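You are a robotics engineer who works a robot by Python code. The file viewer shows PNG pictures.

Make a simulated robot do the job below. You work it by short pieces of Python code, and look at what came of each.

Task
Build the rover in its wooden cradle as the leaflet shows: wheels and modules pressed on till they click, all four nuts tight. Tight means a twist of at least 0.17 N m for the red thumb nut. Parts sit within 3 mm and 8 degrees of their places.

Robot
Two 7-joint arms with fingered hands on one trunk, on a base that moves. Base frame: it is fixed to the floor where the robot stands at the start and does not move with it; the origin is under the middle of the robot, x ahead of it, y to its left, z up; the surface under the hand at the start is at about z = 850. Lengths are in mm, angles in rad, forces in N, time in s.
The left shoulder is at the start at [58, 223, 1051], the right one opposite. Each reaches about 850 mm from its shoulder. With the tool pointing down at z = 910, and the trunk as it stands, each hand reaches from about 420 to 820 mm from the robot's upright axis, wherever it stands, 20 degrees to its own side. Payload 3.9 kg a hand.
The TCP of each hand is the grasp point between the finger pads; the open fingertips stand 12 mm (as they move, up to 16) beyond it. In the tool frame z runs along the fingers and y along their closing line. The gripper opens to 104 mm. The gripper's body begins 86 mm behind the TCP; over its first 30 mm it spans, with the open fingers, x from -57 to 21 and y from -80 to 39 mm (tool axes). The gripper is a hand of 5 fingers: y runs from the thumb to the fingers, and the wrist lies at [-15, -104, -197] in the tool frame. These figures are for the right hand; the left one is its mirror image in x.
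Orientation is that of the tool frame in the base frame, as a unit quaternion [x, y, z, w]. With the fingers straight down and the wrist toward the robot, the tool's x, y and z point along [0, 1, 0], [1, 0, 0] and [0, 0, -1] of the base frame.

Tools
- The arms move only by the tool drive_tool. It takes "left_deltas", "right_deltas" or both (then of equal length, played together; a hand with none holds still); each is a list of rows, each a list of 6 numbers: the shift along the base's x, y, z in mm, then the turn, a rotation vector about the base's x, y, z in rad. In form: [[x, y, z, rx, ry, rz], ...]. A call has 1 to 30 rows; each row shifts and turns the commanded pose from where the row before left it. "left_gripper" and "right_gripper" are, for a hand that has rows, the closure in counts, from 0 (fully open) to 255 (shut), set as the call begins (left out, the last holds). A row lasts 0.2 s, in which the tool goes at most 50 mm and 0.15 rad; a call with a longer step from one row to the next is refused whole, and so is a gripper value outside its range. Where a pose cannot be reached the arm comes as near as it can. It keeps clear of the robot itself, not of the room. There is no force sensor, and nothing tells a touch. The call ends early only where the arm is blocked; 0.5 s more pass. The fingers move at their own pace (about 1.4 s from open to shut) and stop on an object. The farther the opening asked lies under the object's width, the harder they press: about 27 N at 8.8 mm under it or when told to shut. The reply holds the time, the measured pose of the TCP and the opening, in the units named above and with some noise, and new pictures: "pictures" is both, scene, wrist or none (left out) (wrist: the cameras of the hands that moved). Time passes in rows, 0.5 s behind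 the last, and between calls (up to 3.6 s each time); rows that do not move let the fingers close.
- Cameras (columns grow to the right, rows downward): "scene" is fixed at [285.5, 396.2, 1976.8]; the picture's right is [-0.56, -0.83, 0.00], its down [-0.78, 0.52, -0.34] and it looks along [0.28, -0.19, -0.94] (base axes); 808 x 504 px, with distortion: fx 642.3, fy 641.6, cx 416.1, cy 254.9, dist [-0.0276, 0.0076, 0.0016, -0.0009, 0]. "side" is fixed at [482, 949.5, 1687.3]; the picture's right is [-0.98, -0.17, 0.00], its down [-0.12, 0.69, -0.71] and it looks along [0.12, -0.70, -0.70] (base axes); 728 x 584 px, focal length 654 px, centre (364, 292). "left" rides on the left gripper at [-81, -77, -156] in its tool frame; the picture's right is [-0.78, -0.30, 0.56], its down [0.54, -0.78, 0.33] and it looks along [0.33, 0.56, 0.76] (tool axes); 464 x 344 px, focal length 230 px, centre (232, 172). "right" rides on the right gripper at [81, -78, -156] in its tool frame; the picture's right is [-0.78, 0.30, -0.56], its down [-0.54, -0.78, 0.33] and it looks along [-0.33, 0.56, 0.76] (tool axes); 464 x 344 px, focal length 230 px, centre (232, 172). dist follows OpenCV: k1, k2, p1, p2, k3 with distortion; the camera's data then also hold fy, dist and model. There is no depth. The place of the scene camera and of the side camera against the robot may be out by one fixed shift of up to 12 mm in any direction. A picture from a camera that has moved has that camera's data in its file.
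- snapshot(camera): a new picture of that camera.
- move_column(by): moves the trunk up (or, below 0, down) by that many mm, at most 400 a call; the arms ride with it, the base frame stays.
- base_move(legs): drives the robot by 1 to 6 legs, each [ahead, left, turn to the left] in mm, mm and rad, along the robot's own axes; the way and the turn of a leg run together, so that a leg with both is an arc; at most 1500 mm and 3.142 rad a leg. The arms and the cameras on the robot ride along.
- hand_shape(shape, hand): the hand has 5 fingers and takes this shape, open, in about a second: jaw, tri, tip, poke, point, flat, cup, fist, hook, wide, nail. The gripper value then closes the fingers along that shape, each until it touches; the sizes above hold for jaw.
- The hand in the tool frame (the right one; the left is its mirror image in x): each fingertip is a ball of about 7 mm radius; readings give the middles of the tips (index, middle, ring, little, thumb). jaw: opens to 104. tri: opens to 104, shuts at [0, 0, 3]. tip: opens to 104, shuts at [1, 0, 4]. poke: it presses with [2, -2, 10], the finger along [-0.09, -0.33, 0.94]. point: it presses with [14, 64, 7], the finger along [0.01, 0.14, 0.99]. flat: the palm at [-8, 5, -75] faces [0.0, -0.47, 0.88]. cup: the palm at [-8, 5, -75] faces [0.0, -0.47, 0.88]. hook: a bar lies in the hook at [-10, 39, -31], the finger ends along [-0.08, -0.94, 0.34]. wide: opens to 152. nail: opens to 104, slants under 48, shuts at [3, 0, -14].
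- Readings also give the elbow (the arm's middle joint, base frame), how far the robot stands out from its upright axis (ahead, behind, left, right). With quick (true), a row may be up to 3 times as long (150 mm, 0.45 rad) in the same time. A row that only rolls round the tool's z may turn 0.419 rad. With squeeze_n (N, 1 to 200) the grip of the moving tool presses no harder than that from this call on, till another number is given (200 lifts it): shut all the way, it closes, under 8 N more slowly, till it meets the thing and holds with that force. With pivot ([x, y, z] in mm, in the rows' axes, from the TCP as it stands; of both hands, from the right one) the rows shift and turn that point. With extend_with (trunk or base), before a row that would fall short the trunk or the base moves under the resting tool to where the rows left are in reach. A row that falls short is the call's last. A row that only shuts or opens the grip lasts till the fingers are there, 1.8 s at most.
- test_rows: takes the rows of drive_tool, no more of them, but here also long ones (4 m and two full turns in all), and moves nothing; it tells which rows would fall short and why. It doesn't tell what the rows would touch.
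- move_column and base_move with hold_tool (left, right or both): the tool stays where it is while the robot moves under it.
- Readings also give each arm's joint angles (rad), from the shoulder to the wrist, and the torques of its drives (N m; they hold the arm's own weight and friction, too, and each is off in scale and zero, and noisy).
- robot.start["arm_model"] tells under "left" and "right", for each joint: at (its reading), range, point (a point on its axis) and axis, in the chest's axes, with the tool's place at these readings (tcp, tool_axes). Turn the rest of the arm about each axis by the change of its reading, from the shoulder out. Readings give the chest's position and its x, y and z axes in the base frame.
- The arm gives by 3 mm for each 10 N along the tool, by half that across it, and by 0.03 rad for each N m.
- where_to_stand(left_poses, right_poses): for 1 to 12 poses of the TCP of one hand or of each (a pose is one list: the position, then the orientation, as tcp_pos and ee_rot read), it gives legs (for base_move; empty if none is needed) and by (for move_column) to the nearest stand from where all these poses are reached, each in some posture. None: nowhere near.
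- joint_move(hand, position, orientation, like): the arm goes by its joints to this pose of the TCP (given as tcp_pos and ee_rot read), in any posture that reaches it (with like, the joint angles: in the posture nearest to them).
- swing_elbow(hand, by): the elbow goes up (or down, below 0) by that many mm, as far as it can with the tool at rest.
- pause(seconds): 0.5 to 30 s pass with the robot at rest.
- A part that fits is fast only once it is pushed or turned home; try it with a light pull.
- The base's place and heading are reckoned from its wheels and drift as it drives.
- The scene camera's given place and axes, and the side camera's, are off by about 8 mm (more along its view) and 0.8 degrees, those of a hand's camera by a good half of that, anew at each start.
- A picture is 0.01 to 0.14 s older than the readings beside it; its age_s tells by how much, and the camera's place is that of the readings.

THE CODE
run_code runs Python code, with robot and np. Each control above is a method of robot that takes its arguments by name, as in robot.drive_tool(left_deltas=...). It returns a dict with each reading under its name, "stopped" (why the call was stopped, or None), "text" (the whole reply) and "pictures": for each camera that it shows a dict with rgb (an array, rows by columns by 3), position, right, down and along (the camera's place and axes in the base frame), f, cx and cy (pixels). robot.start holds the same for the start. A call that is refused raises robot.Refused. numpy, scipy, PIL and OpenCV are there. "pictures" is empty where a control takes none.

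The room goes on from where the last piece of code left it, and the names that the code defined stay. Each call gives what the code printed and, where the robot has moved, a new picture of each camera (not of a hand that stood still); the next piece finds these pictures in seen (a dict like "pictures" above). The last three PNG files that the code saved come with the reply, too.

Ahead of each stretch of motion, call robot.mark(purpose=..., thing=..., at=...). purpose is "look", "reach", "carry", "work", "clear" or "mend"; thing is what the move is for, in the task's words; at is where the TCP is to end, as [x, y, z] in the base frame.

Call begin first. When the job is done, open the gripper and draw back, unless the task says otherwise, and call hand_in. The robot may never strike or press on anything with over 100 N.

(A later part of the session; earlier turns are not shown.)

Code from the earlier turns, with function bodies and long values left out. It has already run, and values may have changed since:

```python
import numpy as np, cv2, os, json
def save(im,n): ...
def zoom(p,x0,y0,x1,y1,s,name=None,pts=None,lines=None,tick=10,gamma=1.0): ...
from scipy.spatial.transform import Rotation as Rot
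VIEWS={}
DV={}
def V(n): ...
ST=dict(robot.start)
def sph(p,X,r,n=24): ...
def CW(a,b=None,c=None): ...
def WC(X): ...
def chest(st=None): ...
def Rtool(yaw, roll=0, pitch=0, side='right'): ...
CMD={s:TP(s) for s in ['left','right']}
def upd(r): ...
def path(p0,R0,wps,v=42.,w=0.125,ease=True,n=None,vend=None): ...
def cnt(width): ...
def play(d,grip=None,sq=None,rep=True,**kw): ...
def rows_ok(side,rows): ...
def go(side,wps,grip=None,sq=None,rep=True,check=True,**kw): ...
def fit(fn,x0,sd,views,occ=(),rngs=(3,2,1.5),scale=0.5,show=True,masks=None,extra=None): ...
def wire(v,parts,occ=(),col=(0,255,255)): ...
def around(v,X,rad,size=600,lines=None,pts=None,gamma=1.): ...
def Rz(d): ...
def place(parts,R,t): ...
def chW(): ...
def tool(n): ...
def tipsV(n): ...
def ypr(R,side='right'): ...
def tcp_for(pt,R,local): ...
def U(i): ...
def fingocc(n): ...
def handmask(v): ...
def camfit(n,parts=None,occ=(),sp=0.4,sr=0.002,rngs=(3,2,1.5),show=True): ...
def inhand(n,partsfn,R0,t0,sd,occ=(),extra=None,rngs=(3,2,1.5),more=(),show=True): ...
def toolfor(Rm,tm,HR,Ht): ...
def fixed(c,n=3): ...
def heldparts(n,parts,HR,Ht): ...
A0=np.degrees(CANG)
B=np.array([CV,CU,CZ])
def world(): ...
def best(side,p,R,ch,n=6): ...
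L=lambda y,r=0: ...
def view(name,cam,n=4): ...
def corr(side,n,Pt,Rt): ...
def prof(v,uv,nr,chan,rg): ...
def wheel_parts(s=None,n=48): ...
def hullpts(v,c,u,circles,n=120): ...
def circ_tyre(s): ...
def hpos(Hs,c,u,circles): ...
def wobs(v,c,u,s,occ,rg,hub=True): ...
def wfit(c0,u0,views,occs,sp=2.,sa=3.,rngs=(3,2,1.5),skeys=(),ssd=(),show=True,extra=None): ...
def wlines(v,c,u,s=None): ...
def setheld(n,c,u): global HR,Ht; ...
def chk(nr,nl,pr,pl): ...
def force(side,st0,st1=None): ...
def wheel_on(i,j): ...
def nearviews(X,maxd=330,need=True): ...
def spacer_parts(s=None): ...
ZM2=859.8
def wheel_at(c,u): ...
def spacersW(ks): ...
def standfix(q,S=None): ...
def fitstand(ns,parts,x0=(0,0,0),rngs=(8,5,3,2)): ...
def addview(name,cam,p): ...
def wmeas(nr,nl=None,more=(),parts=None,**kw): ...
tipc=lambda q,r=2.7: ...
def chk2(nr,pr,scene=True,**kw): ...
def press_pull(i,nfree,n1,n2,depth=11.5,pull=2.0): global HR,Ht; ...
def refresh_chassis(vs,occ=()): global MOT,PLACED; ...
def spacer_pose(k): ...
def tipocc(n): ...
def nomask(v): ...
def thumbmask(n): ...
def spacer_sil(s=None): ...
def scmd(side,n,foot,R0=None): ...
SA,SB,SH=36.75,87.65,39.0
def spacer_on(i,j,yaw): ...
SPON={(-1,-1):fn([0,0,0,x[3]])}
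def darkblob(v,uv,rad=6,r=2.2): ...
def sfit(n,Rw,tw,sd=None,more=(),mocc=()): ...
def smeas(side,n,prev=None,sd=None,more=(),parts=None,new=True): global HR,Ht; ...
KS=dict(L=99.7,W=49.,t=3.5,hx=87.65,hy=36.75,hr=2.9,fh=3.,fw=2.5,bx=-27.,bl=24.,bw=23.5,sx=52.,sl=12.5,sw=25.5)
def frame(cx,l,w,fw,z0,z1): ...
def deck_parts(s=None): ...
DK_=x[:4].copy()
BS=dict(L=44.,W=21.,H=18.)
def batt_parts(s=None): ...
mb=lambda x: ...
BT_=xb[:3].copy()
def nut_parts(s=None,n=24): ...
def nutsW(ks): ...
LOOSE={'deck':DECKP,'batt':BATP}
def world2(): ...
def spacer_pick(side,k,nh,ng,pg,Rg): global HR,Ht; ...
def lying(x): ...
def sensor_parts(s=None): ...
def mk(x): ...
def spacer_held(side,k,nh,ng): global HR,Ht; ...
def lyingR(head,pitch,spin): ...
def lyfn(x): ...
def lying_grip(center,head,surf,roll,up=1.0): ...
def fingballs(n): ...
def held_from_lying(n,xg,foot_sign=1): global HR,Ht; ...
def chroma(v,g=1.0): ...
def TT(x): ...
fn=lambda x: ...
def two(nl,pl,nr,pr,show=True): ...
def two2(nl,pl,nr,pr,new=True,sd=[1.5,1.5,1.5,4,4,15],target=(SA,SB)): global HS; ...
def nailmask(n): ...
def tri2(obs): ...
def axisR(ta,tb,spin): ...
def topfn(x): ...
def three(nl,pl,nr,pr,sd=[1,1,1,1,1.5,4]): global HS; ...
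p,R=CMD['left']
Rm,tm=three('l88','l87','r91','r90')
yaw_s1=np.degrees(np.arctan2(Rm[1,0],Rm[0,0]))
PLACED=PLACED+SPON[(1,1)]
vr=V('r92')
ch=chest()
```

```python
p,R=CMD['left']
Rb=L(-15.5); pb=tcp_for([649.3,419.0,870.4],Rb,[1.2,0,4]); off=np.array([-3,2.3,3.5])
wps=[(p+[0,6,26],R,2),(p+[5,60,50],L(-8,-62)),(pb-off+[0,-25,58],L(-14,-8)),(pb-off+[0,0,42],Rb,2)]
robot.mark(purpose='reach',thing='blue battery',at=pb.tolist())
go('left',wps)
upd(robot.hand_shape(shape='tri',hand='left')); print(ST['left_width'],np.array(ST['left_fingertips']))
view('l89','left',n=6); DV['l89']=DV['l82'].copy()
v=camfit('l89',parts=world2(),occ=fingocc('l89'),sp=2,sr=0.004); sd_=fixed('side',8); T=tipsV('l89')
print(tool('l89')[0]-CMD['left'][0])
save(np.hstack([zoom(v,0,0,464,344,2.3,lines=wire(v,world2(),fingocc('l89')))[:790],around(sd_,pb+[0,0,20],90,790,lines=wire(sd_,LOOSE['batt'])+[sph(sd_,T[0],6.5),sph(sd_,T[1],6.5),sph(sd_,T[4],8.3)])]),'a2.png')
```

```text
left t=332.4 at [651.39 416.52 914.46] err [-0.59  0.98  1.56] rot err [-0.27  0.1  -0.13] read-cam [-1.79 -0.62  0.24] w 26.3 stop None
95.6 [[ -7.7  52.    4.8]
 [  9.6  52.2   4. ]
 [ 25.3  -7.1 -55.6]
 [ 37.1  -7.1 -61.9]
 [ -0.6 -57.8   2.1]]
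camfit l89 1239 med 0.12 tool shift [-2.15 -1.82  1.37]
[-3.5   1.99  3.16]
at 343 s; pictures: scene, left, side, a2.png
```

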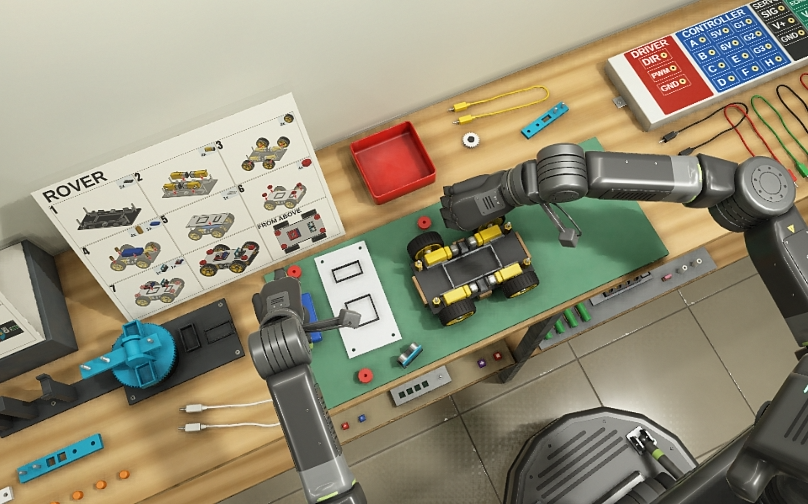

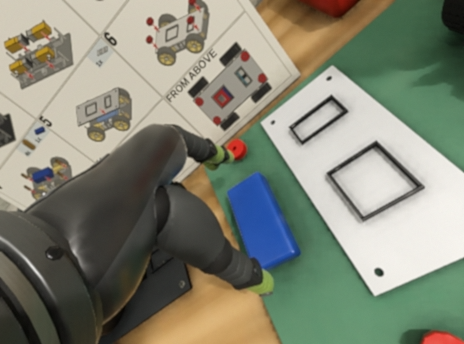

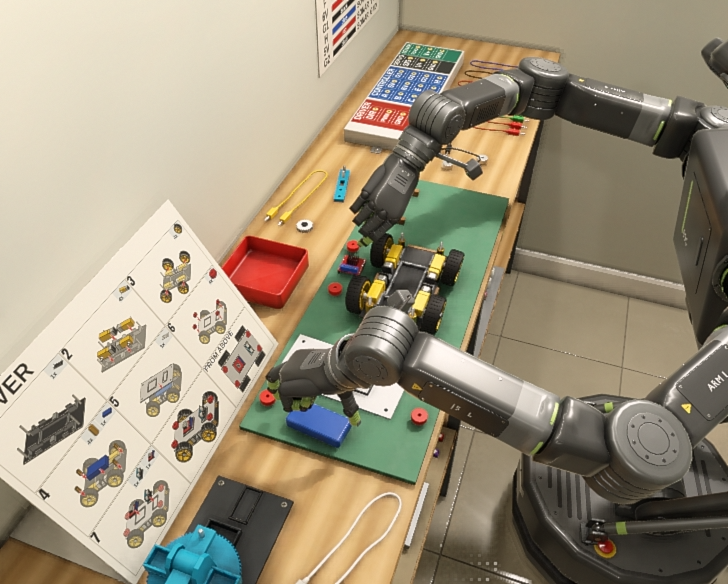

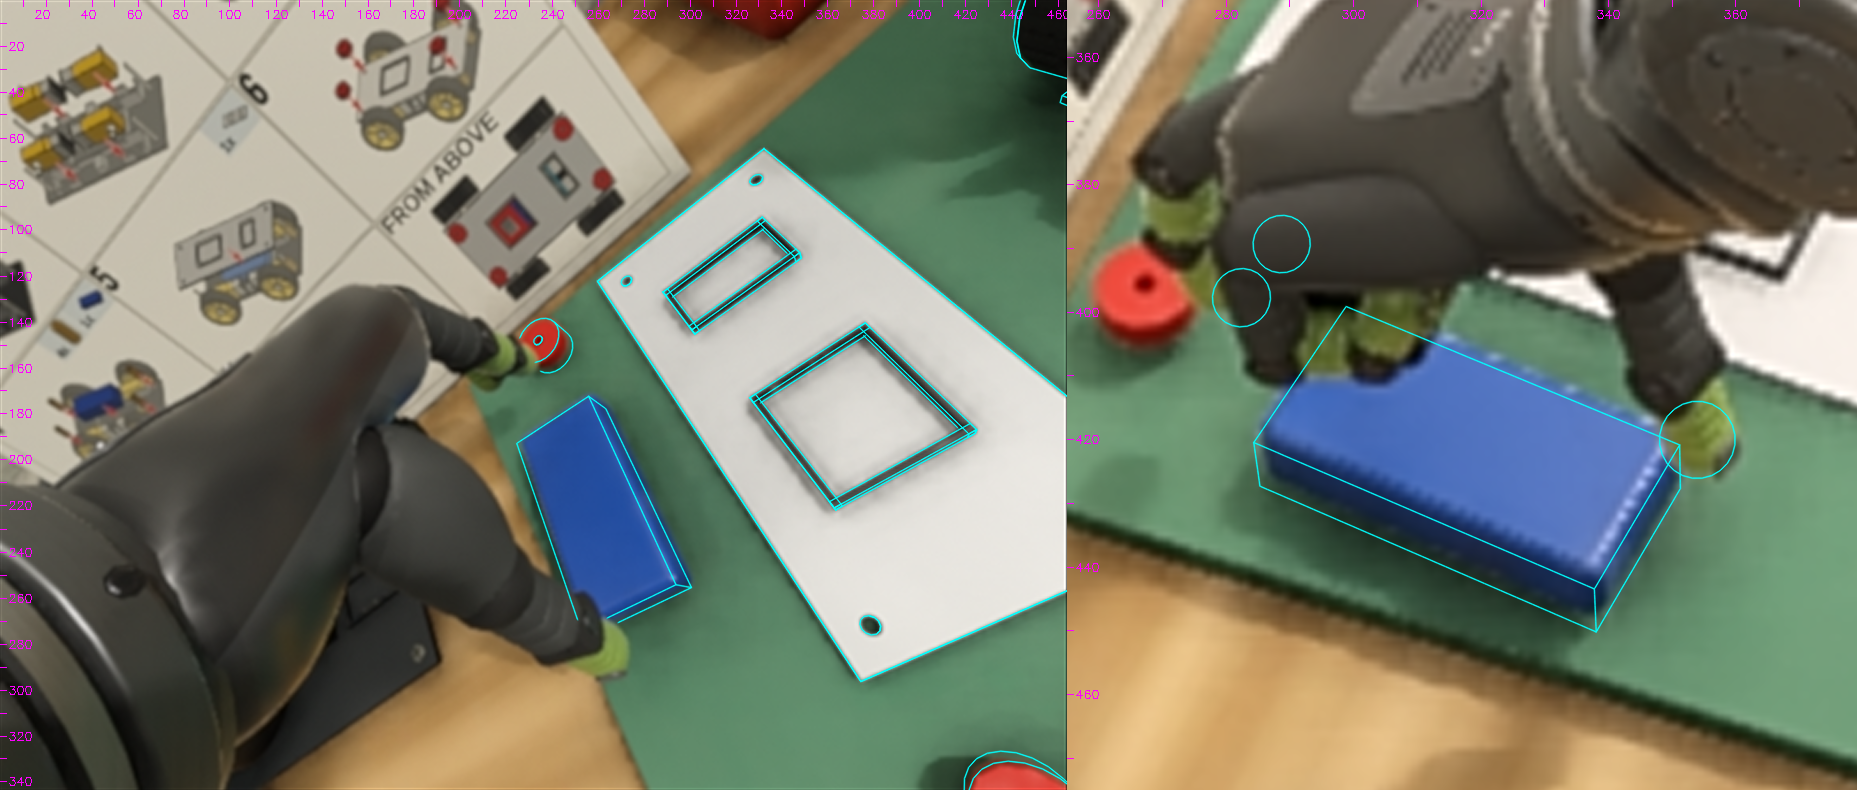

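```python
v=V('l89'); sd_=fixed('side',8); sc=fixed('scene',8)
msd=nomask(sd_); cv2.fillPoly(msd,[np.array([[260,360],[365,360],[365,428],[347,428],[340,405],[316,404],[312,414],[280,414]],np.int32)],1)
xb=fit(mb,[649.3,419,-15.5,43.95,21.13,17.73],[3,3,3,0.5,0.5,1.0],[v,sd_],occ=fingocc('l89'),masks=[handmask(v),msd],rngs=(4,3,2,1.5))
save(np.hstack([around(v,[649,419,870],60,800,lines=wire(v,mb(xb)),gamma=.7),around(sd_,[649,419,870],60,800,lines=wire(sd_,mb(xb)),gamma=.7)]),'a2.png')
r=upd(robot.snapshot(camera='left')); print(ST['time_s'],ST['left_width'],np.array(ST['left_fingertips']))
```

```text
fit [648.98 416.53 -15.99  43.49  20.6   18.37] sd [0.26 0.16 0.35 0.22 0.16 0.35] [(124, 0.15), (73, 0.15)]
333.3 95.6 [[ -7.7  52.    4.8]
 [  9.6  52.2   4. ]
 [ 25.3  -7.1 -55.6]
 [ 37.1  -7.1 -61.9]
 [ -0.6 -57.8   2.1]]
at 355 s; pictures: a2.png
```

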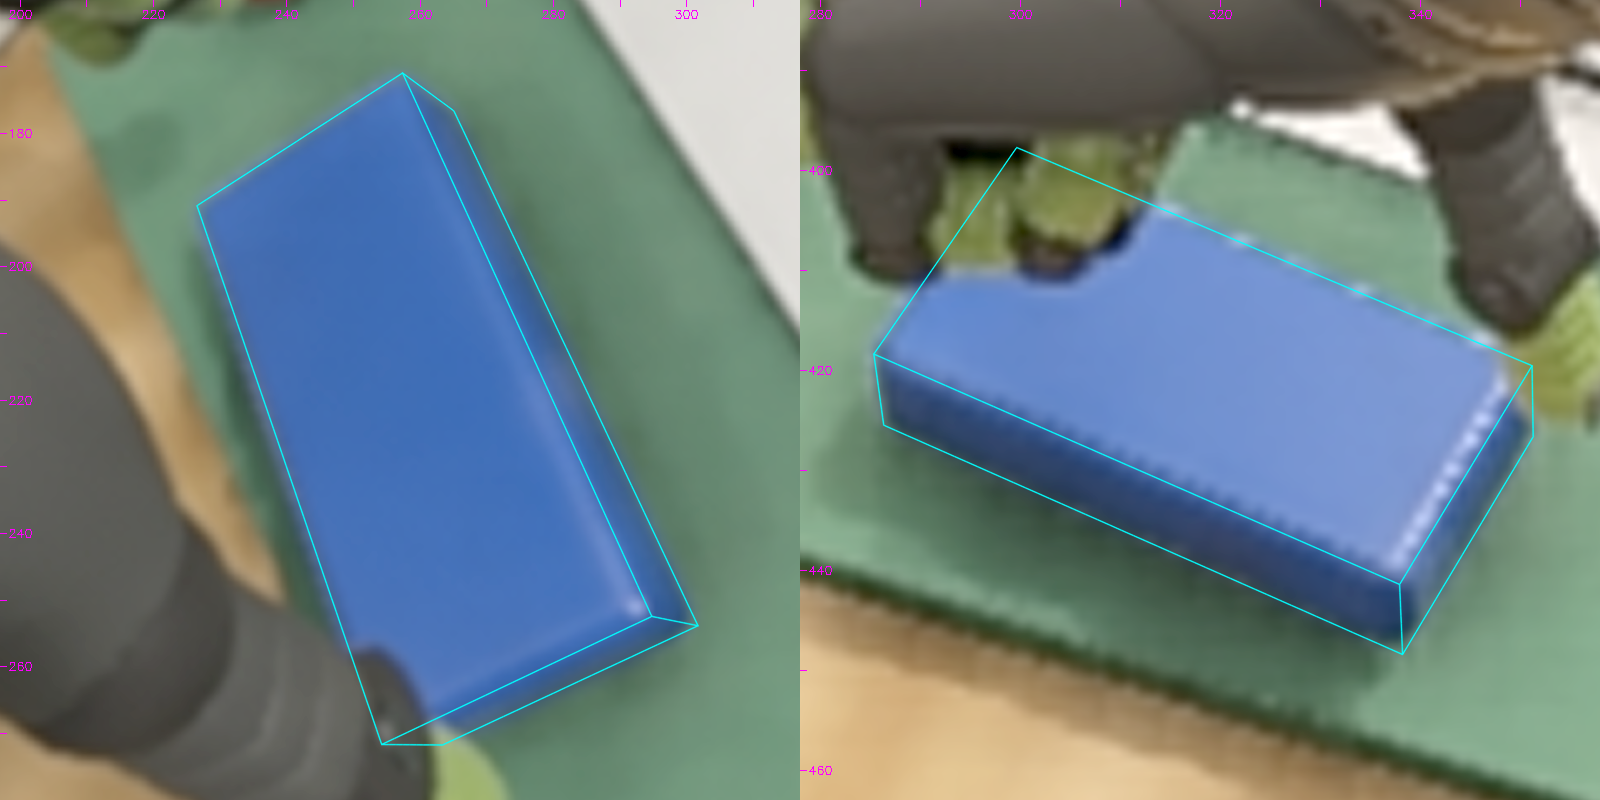

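```python
s1=robot.snapshot(camera='scene'); print(s1.keys(), s1['text'][:300])
a1=fixed('scene',3)['rgb'].astype(float); b1=fixed('side',3)['rgb'].astype(float); a2=fixed('scene',3)['rgb'].astype(float); b2=fixed('side',3)['rgb'].astype(float)
d1=np.abs(cv2.GaussianBlur(a1-a2,(0,0),1)).max(2); d2=np.abs(cv2.GaussianBlur(b1-b2,(0,0),1)).max(2); print(d1.max(),np.unravel_index(d1.argmax(),d1.shape),d2.max(),np.unravel_index(d2.argmax(),d2.shape))
save(np.hstack([np.clip(d1*20,0,255).astype(np.uint8),np.clip(d2[:504]*20,0,255).astype(np.uint8)]),'a.png')
```

```text
dict_keys(['stopped', 'text', 'taken', 'pictures']) taken
4.895307371712104 (np.int64(242), np.int64(782)) 16.158994846004614 (np.int64(155), np.int64(410))
at 363 s; pictures: a.png
```

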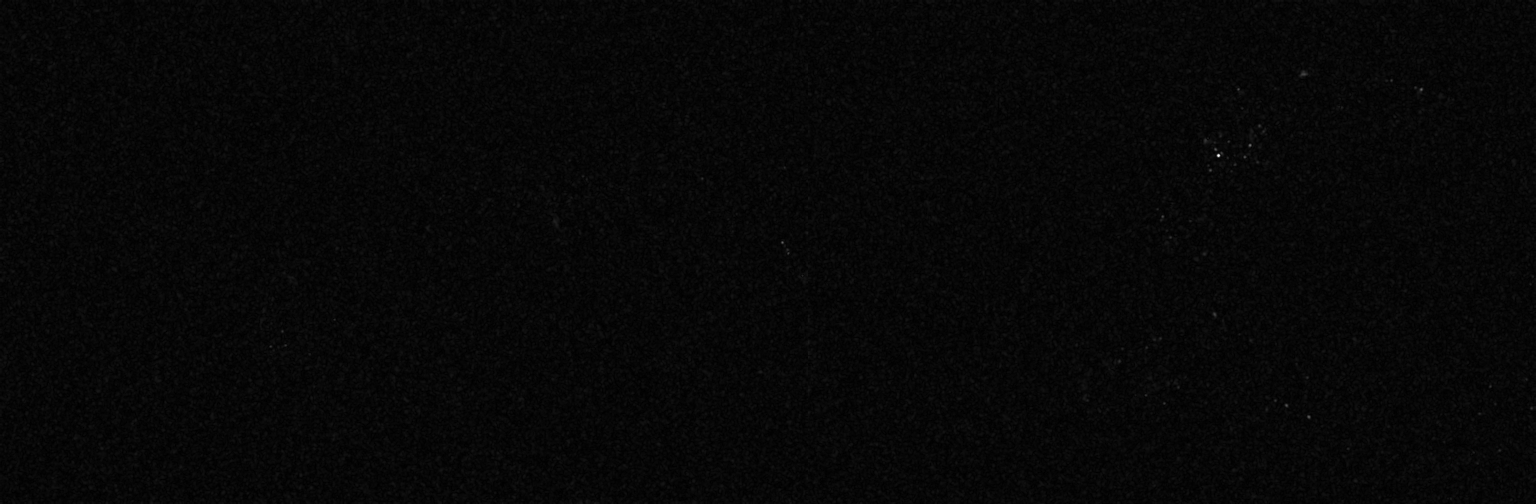

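```python
BS.update(L=43.7,W=20.8,H=18.2); BT_=np.array([649.0,416.7,-15.9]); LOOSE['batt']=place(batt_parts(),Rz(BT_[2]),[BT_[0],BT_[1],ZM2])
Rb=L(-15.9); pb=tcp_for([BT_[0],BT_[1],871.3],Rb,[0.8,-0.5,4]); pc,Rc=corr('left','l89',pb,Rb)
go('left',[(pc+[0,0,10],Rc,2),(pc,Rc,2)],grip=0,sq=15,ease=False); print(np.array(ST['left_fingertips'])[[0,1,4]],force('left',VIEWS['l89']['st']))
st_=dict(ST)
play({'left':np.zeros((3,6))},{'left':255},sq=15); print(np.array(ST['left_fingertips'])[[0,1,4]],force('left',st_))
view('l90','left',n=3); DV['l90']=DV['l89'].copy()
v=camfit('l90',parts=world2(),occ=fingocc('l90'),sp=2,sr=0.004); sd_=fixed('side',3); T=tipsV('l90'); print(T[[0,1,4]])
save(np.hstack([around(v,pb,70,800,lines=wire(v,LOOSE['batt'])),around(sd_,pb+[0,0,20],90,800,lines=wire(sd_,LOOSE['batt'])+[sph(sd_,T[0],6.5),sph(sd_,T[1],6.5),sph(sd_,T[4],8.3)])]),'a2.png')
```

```text
left t=366.8 at [651.87 414.68 875.1 ] err [-0.89  0.87  2.96] rot err [-0.35 -0.13 -0.29] read-cam [-2.17  0.22  0.2 ] w 98.2 stop None
[[ -8.2  55.8   3.7]
 [  8.9  60.2   3.6]
 [ -0.1 -58.8   2.4]] [-0.41 -0.06 -0.31]
left t=369.2 at [651.55 414.74 875.28] err [-1.21  0.93  3.13] rot err [-0.36 -0.12 -0.29] read-cam [-2.35  0.26  0.22] w 89.0 stop None
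[[ -7.8  54.    4.7]
 [  9.   50.9   4.7]
 [ -1.  -48.4   3.2]] [0.69 0.18 0.64]
camfit l90 1425 med 0.15 tool shift [-2.06 -1.04  0.34]
[[698.38 393.85 871.12]
 [700.07 410.85 871.08]
 [601.9  428.85 872.25]]
at 369 s; pictures: scene, left, side, a2.png
```

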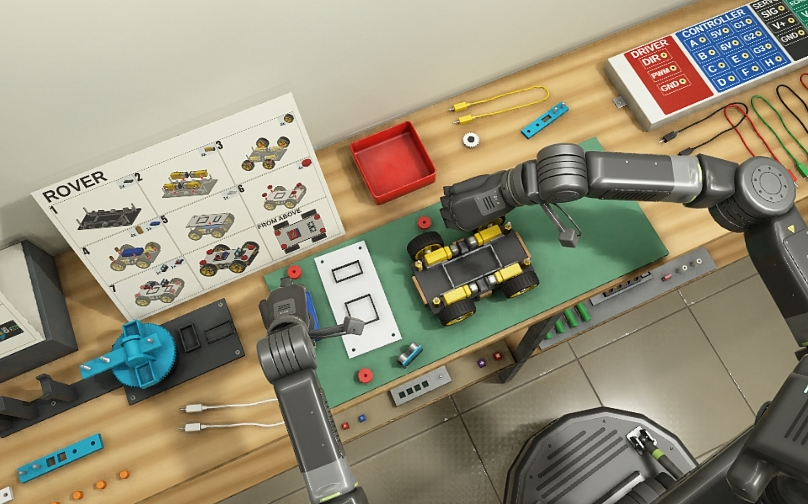

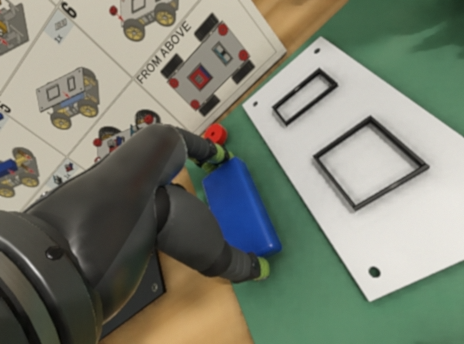

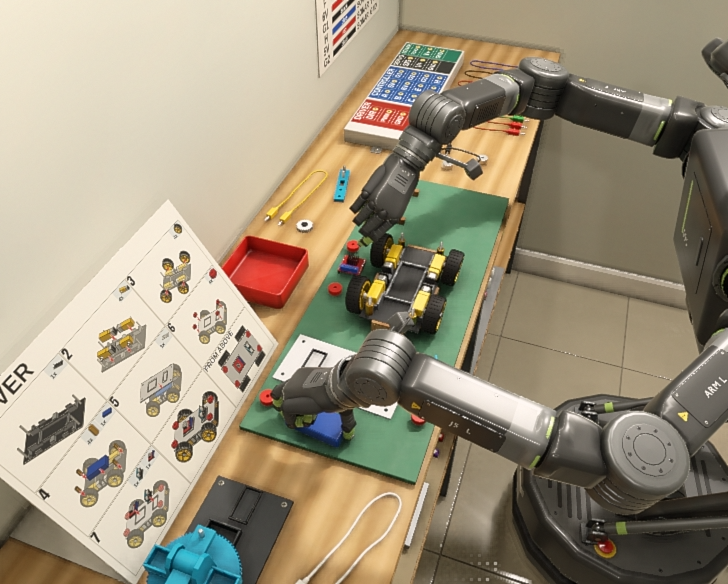

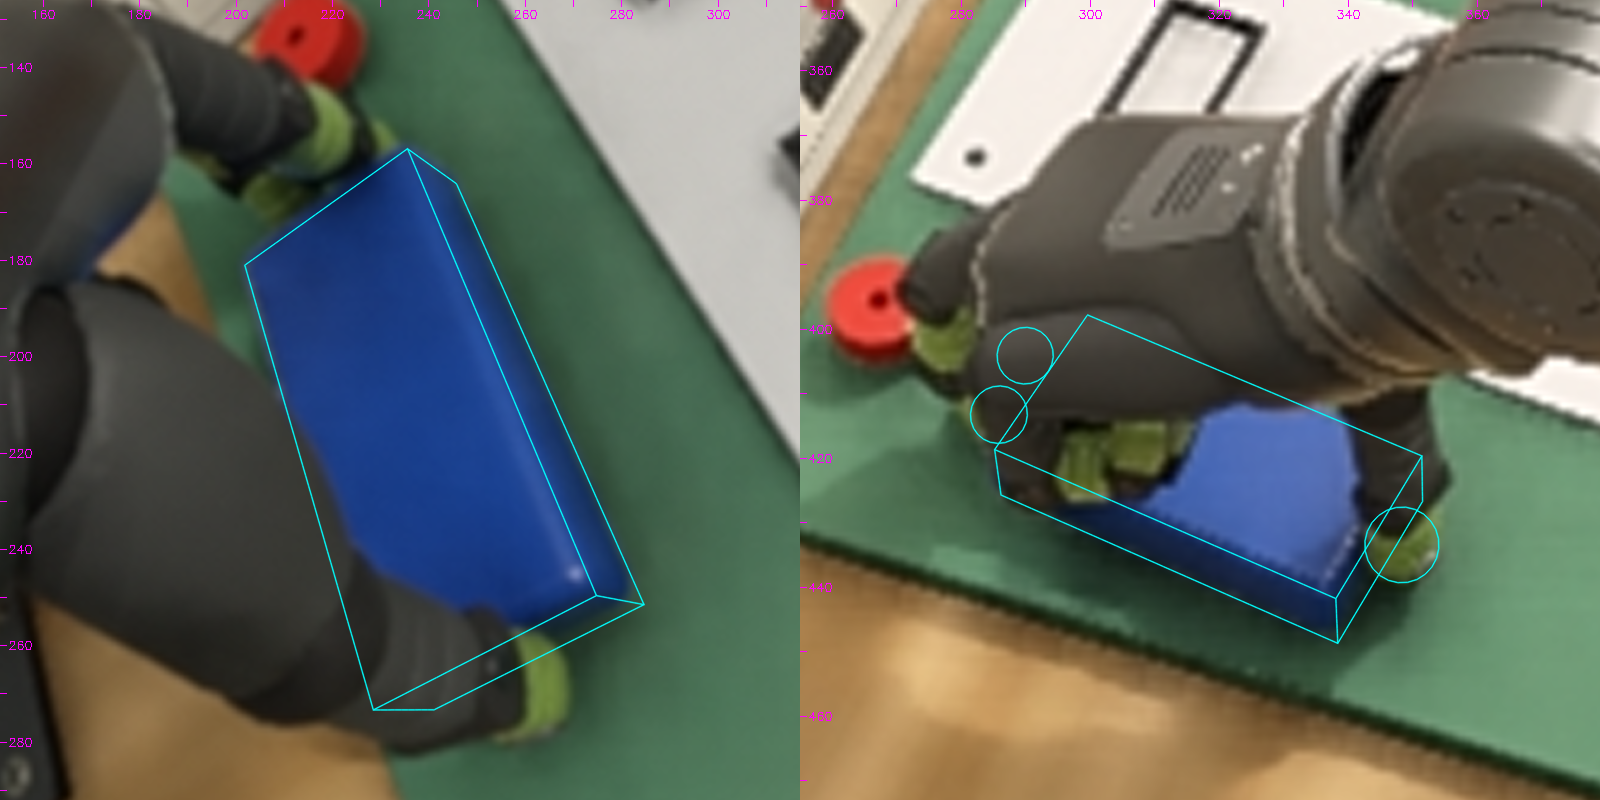

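```python
del LOOSE['batt']
robot.mark(purpose='carry',thing='blue battery to the middle bay',at=CW(0,0,16).tolist())
p0,R0=tool('l90'); HR=R0.T@Rz(BT_[2]); Ht=R0.T@(np.array([BT_[0],BT_[1],ZM2])-p0)
p,R=CMD['left']
go('left',[(p+[0,0,5],R,2),(p+[-3,-10,38],R,2)],ease=False); print(np.array(ST['left_fingertips'])[[0,1,4]],force('left',st_))
view('l91','left',n=4); DV['l91']=DV['l89'].copy()
v=camfit('l91',parts=world2(),occ=fingocc('l91')+heldparts('l91',batt_parts(),HR,Ht),sp=2,sr=0.004); sd_=fixed('side',4)
HR,Ht,pp=inhand('l91',batt_parts(),HR,Ht,[2,2,0.7,2,4,4],occ=fingocc('l91')); print(Ht,Rot.from_matrix(HR).as_matrix())
save(np.hstack([around(v,tool('l91')[0],70,800,lines=wire(v,pp)),around(sd_,tool('l91')[0],90,800,lines=wire(sd_,pp))]),'a2.png')
```

```text
left t=370.5 at [648.71 405.87 911.95] err [-1.05  2.06  1.8 ] rot err [-0.13  0.27 -0.1 ] read-cam [-2.11  0.53  1.35] w 89.0 stop None
[[ -8.   52.8   4.9]
 [  9.4  50.2   4.2]
 [ -1.4 -49.4   3.1]] [0.48 0.49 2.23]
camfit l91 1171 med 0.12 tool shift [-2.69 -1.92  1.72]
fit [ 0.47  0.77  0.01  0.45 -0.55 -0.6 ] sd [0.56 0.43 0.66 1.27 2.75 0.75] [(23, 0.16)]
[ 0.76  0.82 15.84] [[ 0.01  1.    0.01]
 [ 1.   -0.01  0.01]
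 [ 0.01  0.01 -1.  ]]
at 371 s; pictures: scene, left, side, a2.png
```

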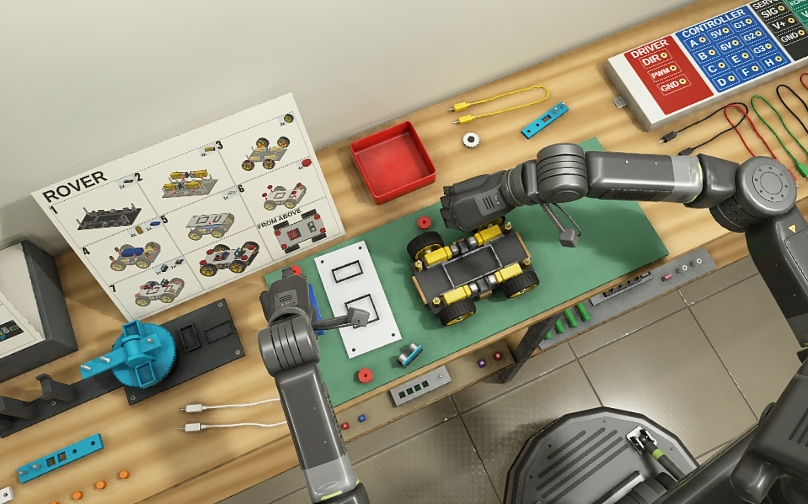

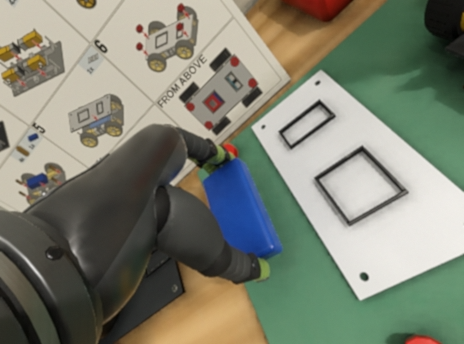

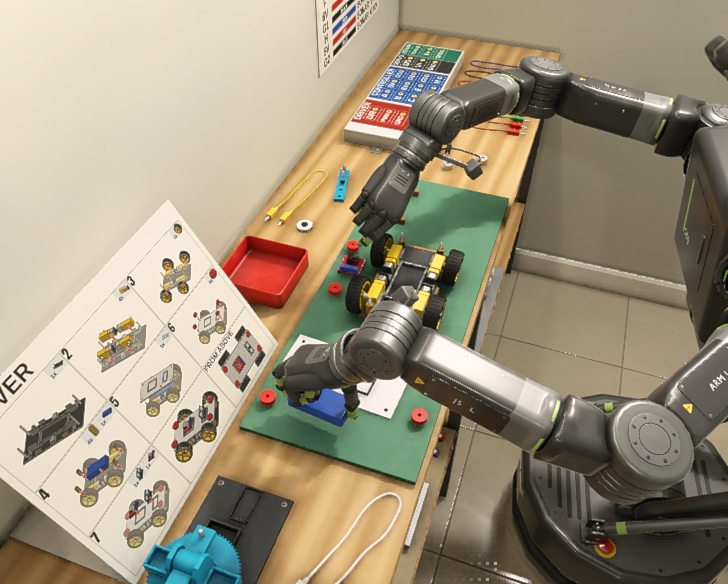

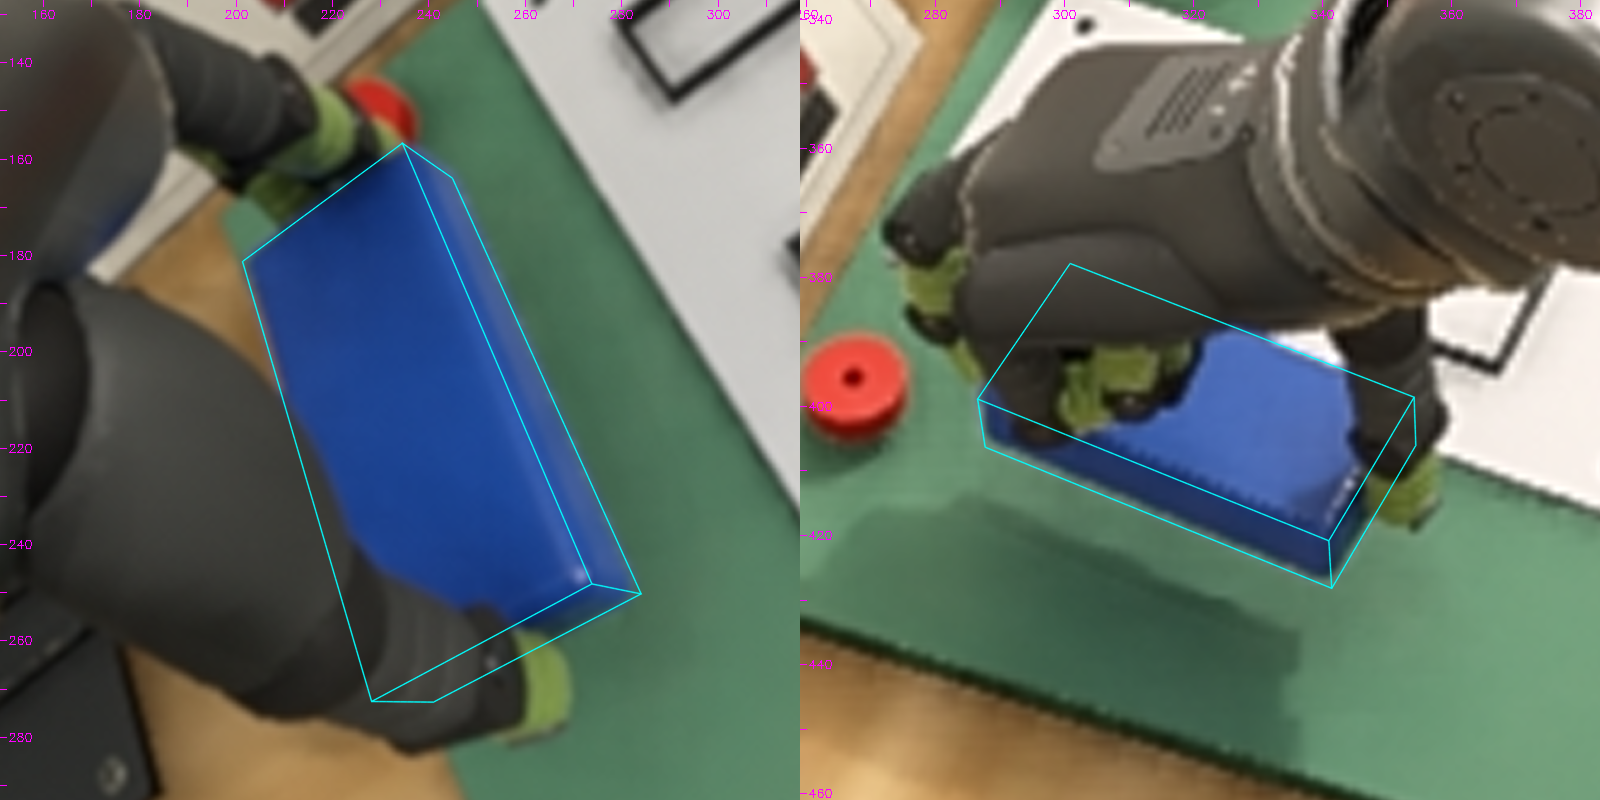

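```python
Rbay=Rz(A0-90); pt,Rt=toolfor(Rbay,CW(0,0,16),HR,Ht); pc=pt-np.array([-3,2.5,3]); print(ypr(Rt,'left'),pt)
p,R=CMD['left']
wl=[(np.array([630,345,962.]),L(-42)),(pc+[12,60,48],L(-88)),(pc+[0,0,30],Rt),(pc,Rt,3)]
rl=path(p,R,wl)[0]; pr_,Rr_=CMD['right']; tgt=CW(66,-140,100); rr=path(pr_,Rr_,[(tgt,Rr_,5)])[0]
print(len(rl),len(rr),rows_ok('left',rl),rows_ok('right',rr))
robot.mark(purpose='carry',thing='blue battery to the middle bay',at=CW(0,0,16).tolist())
play({'left':rl,'right':rr})
view('l92','left',n=5); DV['l92']=DV['l71'].copy(); view('r93','right',n=5); DV['r93']=DV['r91'].copy()
hp=heldparts('l92',batt_parts(),HR,Ht)
v=camfit('l92',parts=world(),occ=fingocc('l92')+hp,sp=2,sr=0.004); vr=camfit('r93',parts=world(),occ=fingocc('l92')+hp,sp=1.5,sr=0.004)
HR,Ht,pp=inhand('l92',batt_parts(),HR,Ht,[1,1,0.7,2,2,2],occ=fingocc('l92'),more=[vr]); p,R=tool('l92'); print(WC(p+R@Ht),np.degrees((B@R@HR)[:,2]),np.degrees((B@R@HR)[:,0]),B@(p-CMD['left'][0]))
save(np.hstack([around(v,CW(0,0,15),80,900,lines=wire(v,pp)+wire(v,chW(),pp+PLACED,col=(255,0,255))),around(vr,CW(0,0,15),80,900,lines=wire(vr,pp)+wire(vr,chW(),pp+PLACED,col=(255,0,255)))]),'a2.png')
```

```text
[-100.4    -0.65    0.46] [560.21 119.1  915.98]
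16 6 every row is in reach every row is in reach
left t=375.0 at [562.2  119.82 916.78] err [-1.01  3.22  3.8 ] rot err [ 0.15  0.35 -0.08] read-cam [-2.1  -0.52  0.42] w 89.0 stop None
right t=375.0 at [602.95 -30.77 984.38] err [0.19 0.29 0.22] rot err [0.51 0.28 0.2 ] read-cam [-0.05 -1.13  0.82] w 28.4 stop None
camfit l92 988 med 0.42 tool shift [-1.36  0.11  1.78]
camfit r93 1110 med 0.44 tool shift [-0.05 -0.33 -0.52]
fit [ 0.1   0.22  0.38  0.63 -0.36  0.35] sd [0.23 0.32 0.39 0.6  0.93 0.35] [(63, 0.15), (48, 0.58)]
[-0.04  3.19 18.2 ] [ 0.6  -0.37 57.29] [ -0.29 -57.29  -0.37] [-3.35  5.29  5.58]
at 375 s; pictures: scene, right, left, side, a2.png
```

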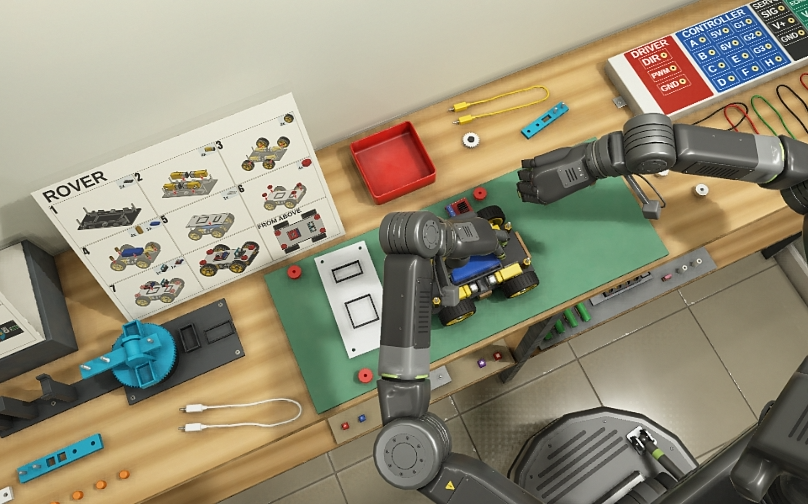

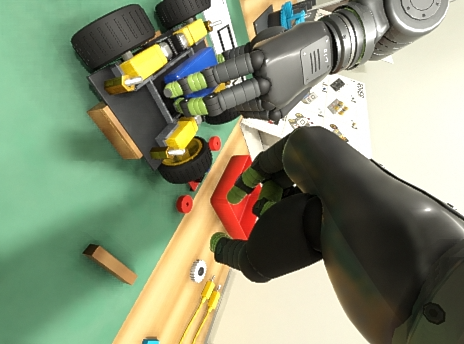

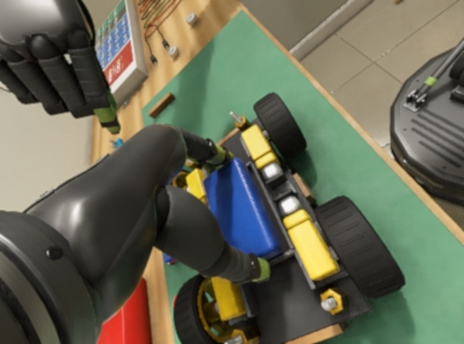

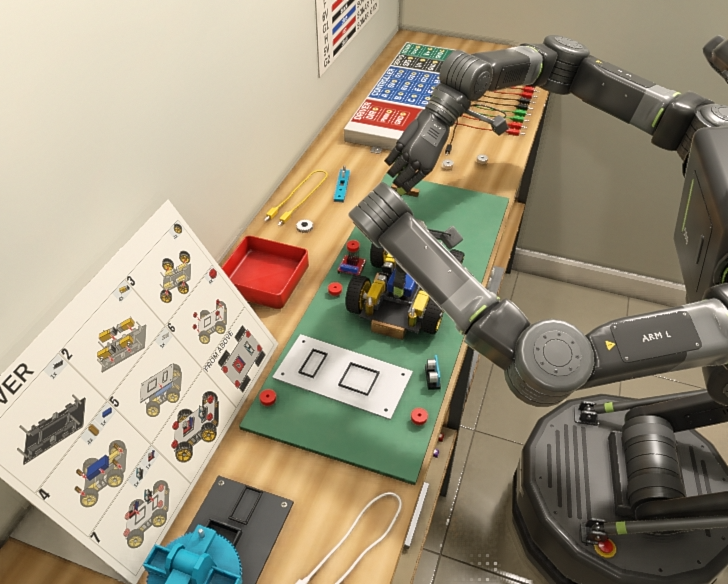

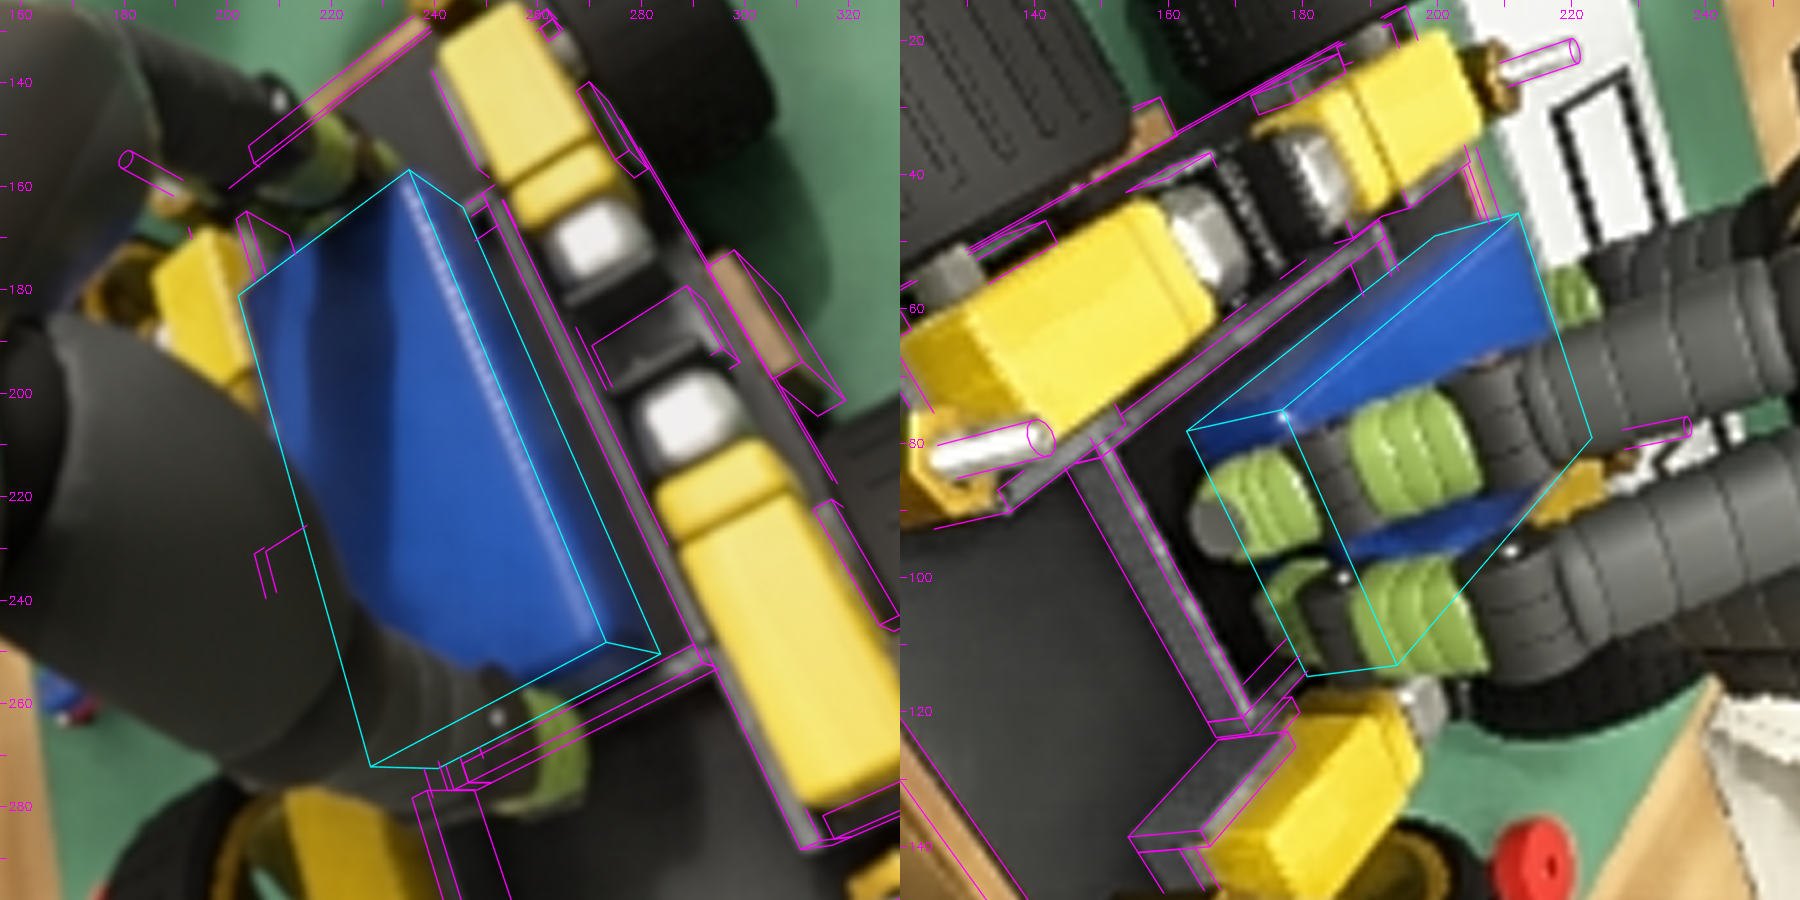

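```python
def bmeas(nl,pl,nr,pr,sd=[.6,.6,.5,1,1,1]):
    global HR,Ht
    view(nl,'left',n=4); DV[nl]=DV[pl].copy(); view(nr,'right',n=4); DV[nr]=DV[pr].copy()
    hp=heldparts(nl,batt_parts(),HR,Ht)
    v=camfit(nl,parts=world(),occ=fingocc(nl)+hp,sp=2,sr=0.004); vr=camfit(nr,parts=world(),occ=fingocc(nl)+hp,sp=1.5,sr=0.004)
    R_,t_,pp=inhand(nl,batt_parts(),HR,Ht,sd,occ=fingocc(nl),more=[vr]); p,R=tool(nl); print(WC(p+R@t_),np.degrees((B@R@R_)[:,2]),np.degrees((B@R@R_)[:,0]),B@(p-CMD['left'][0]))
    save(np.hstack([around(v,CW(0,0,10),70,800,lines=wire(v,pp)+wire(v,chW(),pp+PLACED,col=(255,0,255)),gamma=.7),around(vr,CW(0,0,10),70,800,lines=wire(vr,pp)+wire(vr,chW(),pp+PLACED,col=(255,0,255)),gamma=.7)]),'a2.png')
pt,Rt=toolfor(Rbay,CW(0,0.1,9.8),HR,Ht); pc,Rc=corr('left','l92',pt,Rt)
go('left',[(pc+[0,0,3],Rc,2),(pc,Rc,2)],ease=False)
bmeas('l93','l92','r94','r93'); print(force('left',VIEWS['l92']['st']))
```

```text
left t=376.1 at [561.45 117.12 907.41] err [-1.13  3.45  2.85] rot err [0.11 0.18 0.11] read-cam [ 0.05 -1.42  0.09] w 89.0 stop None
camfit l93 931 med 0.4 tool shift [-1.08 -1.24  1.9 ]
camfit r94 1103 med 0.48 tool shift [ 0.19 -0.05 -0.75]
fit [-1.37 -0.1   0.27 -0.12 -4.7  -0.2 ] sd [0.16 0.33 0.38 0.63 0.54 0.32] [(106, 0.47), (66, 0.41)]
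[-2.33 -0.9   8.65] [ 4.67  0.06 57.11] [  0.22 -57.3    0.05] [-3.    4.19  4.74]
[ 0.7  -0.21  0.05]
at 376 s; pictures: scene, left, side, a2.png
```

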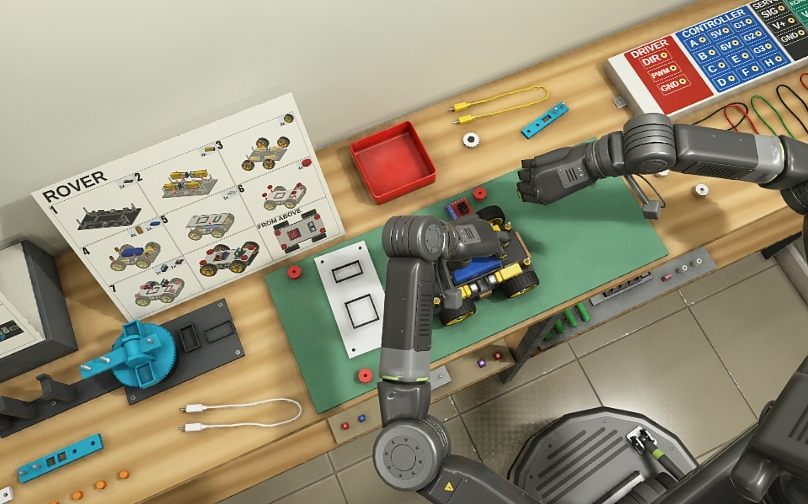

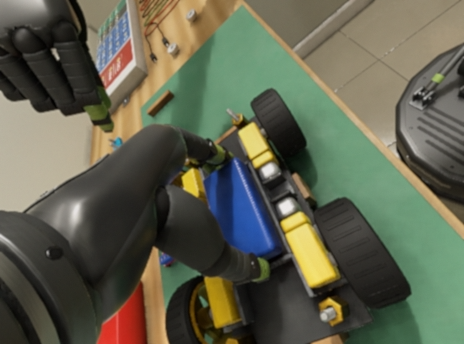

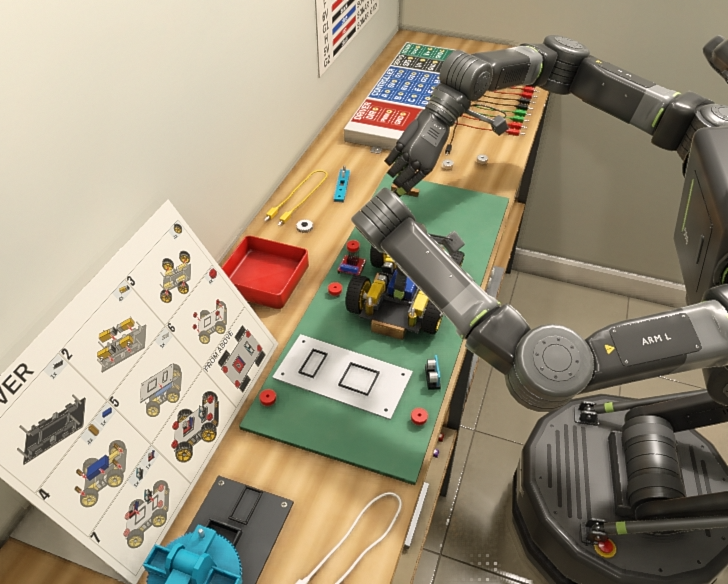

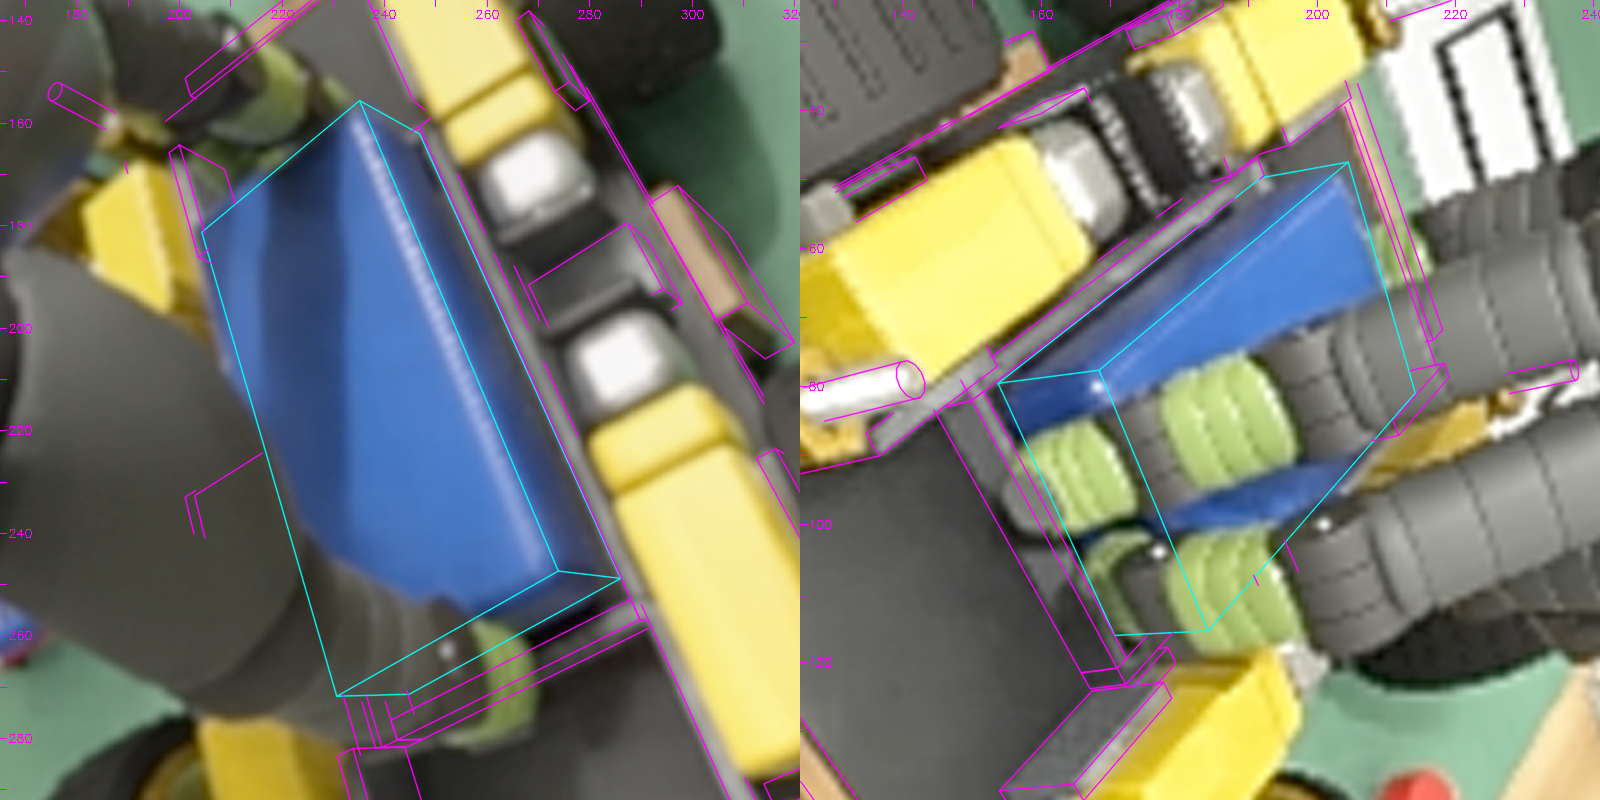

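```python
p,R=tool('l93'); print(WC(p+R@Ht))
p,R=CMD['left']
go('left',[(p+np.array([-0.3,0.6,-1.0])@B,R,1),(p+np.array([-0.3,0.6,-5.5])@B,R,3)],ease=False)
bmeas('l94','l93','r95','r94',sd=[.1,.1,.1,.2,.2,.2]); print(force('left',VIEWS['l92']['st']),np.array(ST['left_fingertips'])[[0,1,4]])
```

```text
[ 0.36 -0.98  8.96]
left t=377.3 at [561.84 116.94 901.73] err [-0.55  2.62  2.67] rot err [0.14 0.38 0.06] read-cam [-1.94 -1.44  1.57] w 89.3 stop None
camfit l94 939 med 0.39 tool shift [-1.06 -0.19  2.1 ]
camfit r95 1073 med 0.48 tool shift [ 0.2  -0.15 -0.73]
fit [-0.28 -0.01  0.1   0.   -0.18 -0.03] sd [0.07 0.1  0.1  0.19 0.19 0.15] [(111, 0.38), (70, 0.81)]
[ 0.26 -0.02  3.37] [ 0.29 -0.1  57.29] [  0.19 -57.3   -0.1 ] [-2.43  4.52  4.77]
[ 1.82 -1.24 -0.95] [[ -9.1  52.8   5.7]
 [  9.4  50.2   4.2]
 [ -1.4 -49.4   3.1]]
at 377 s; pictures: scene, left, side, a2.png
```

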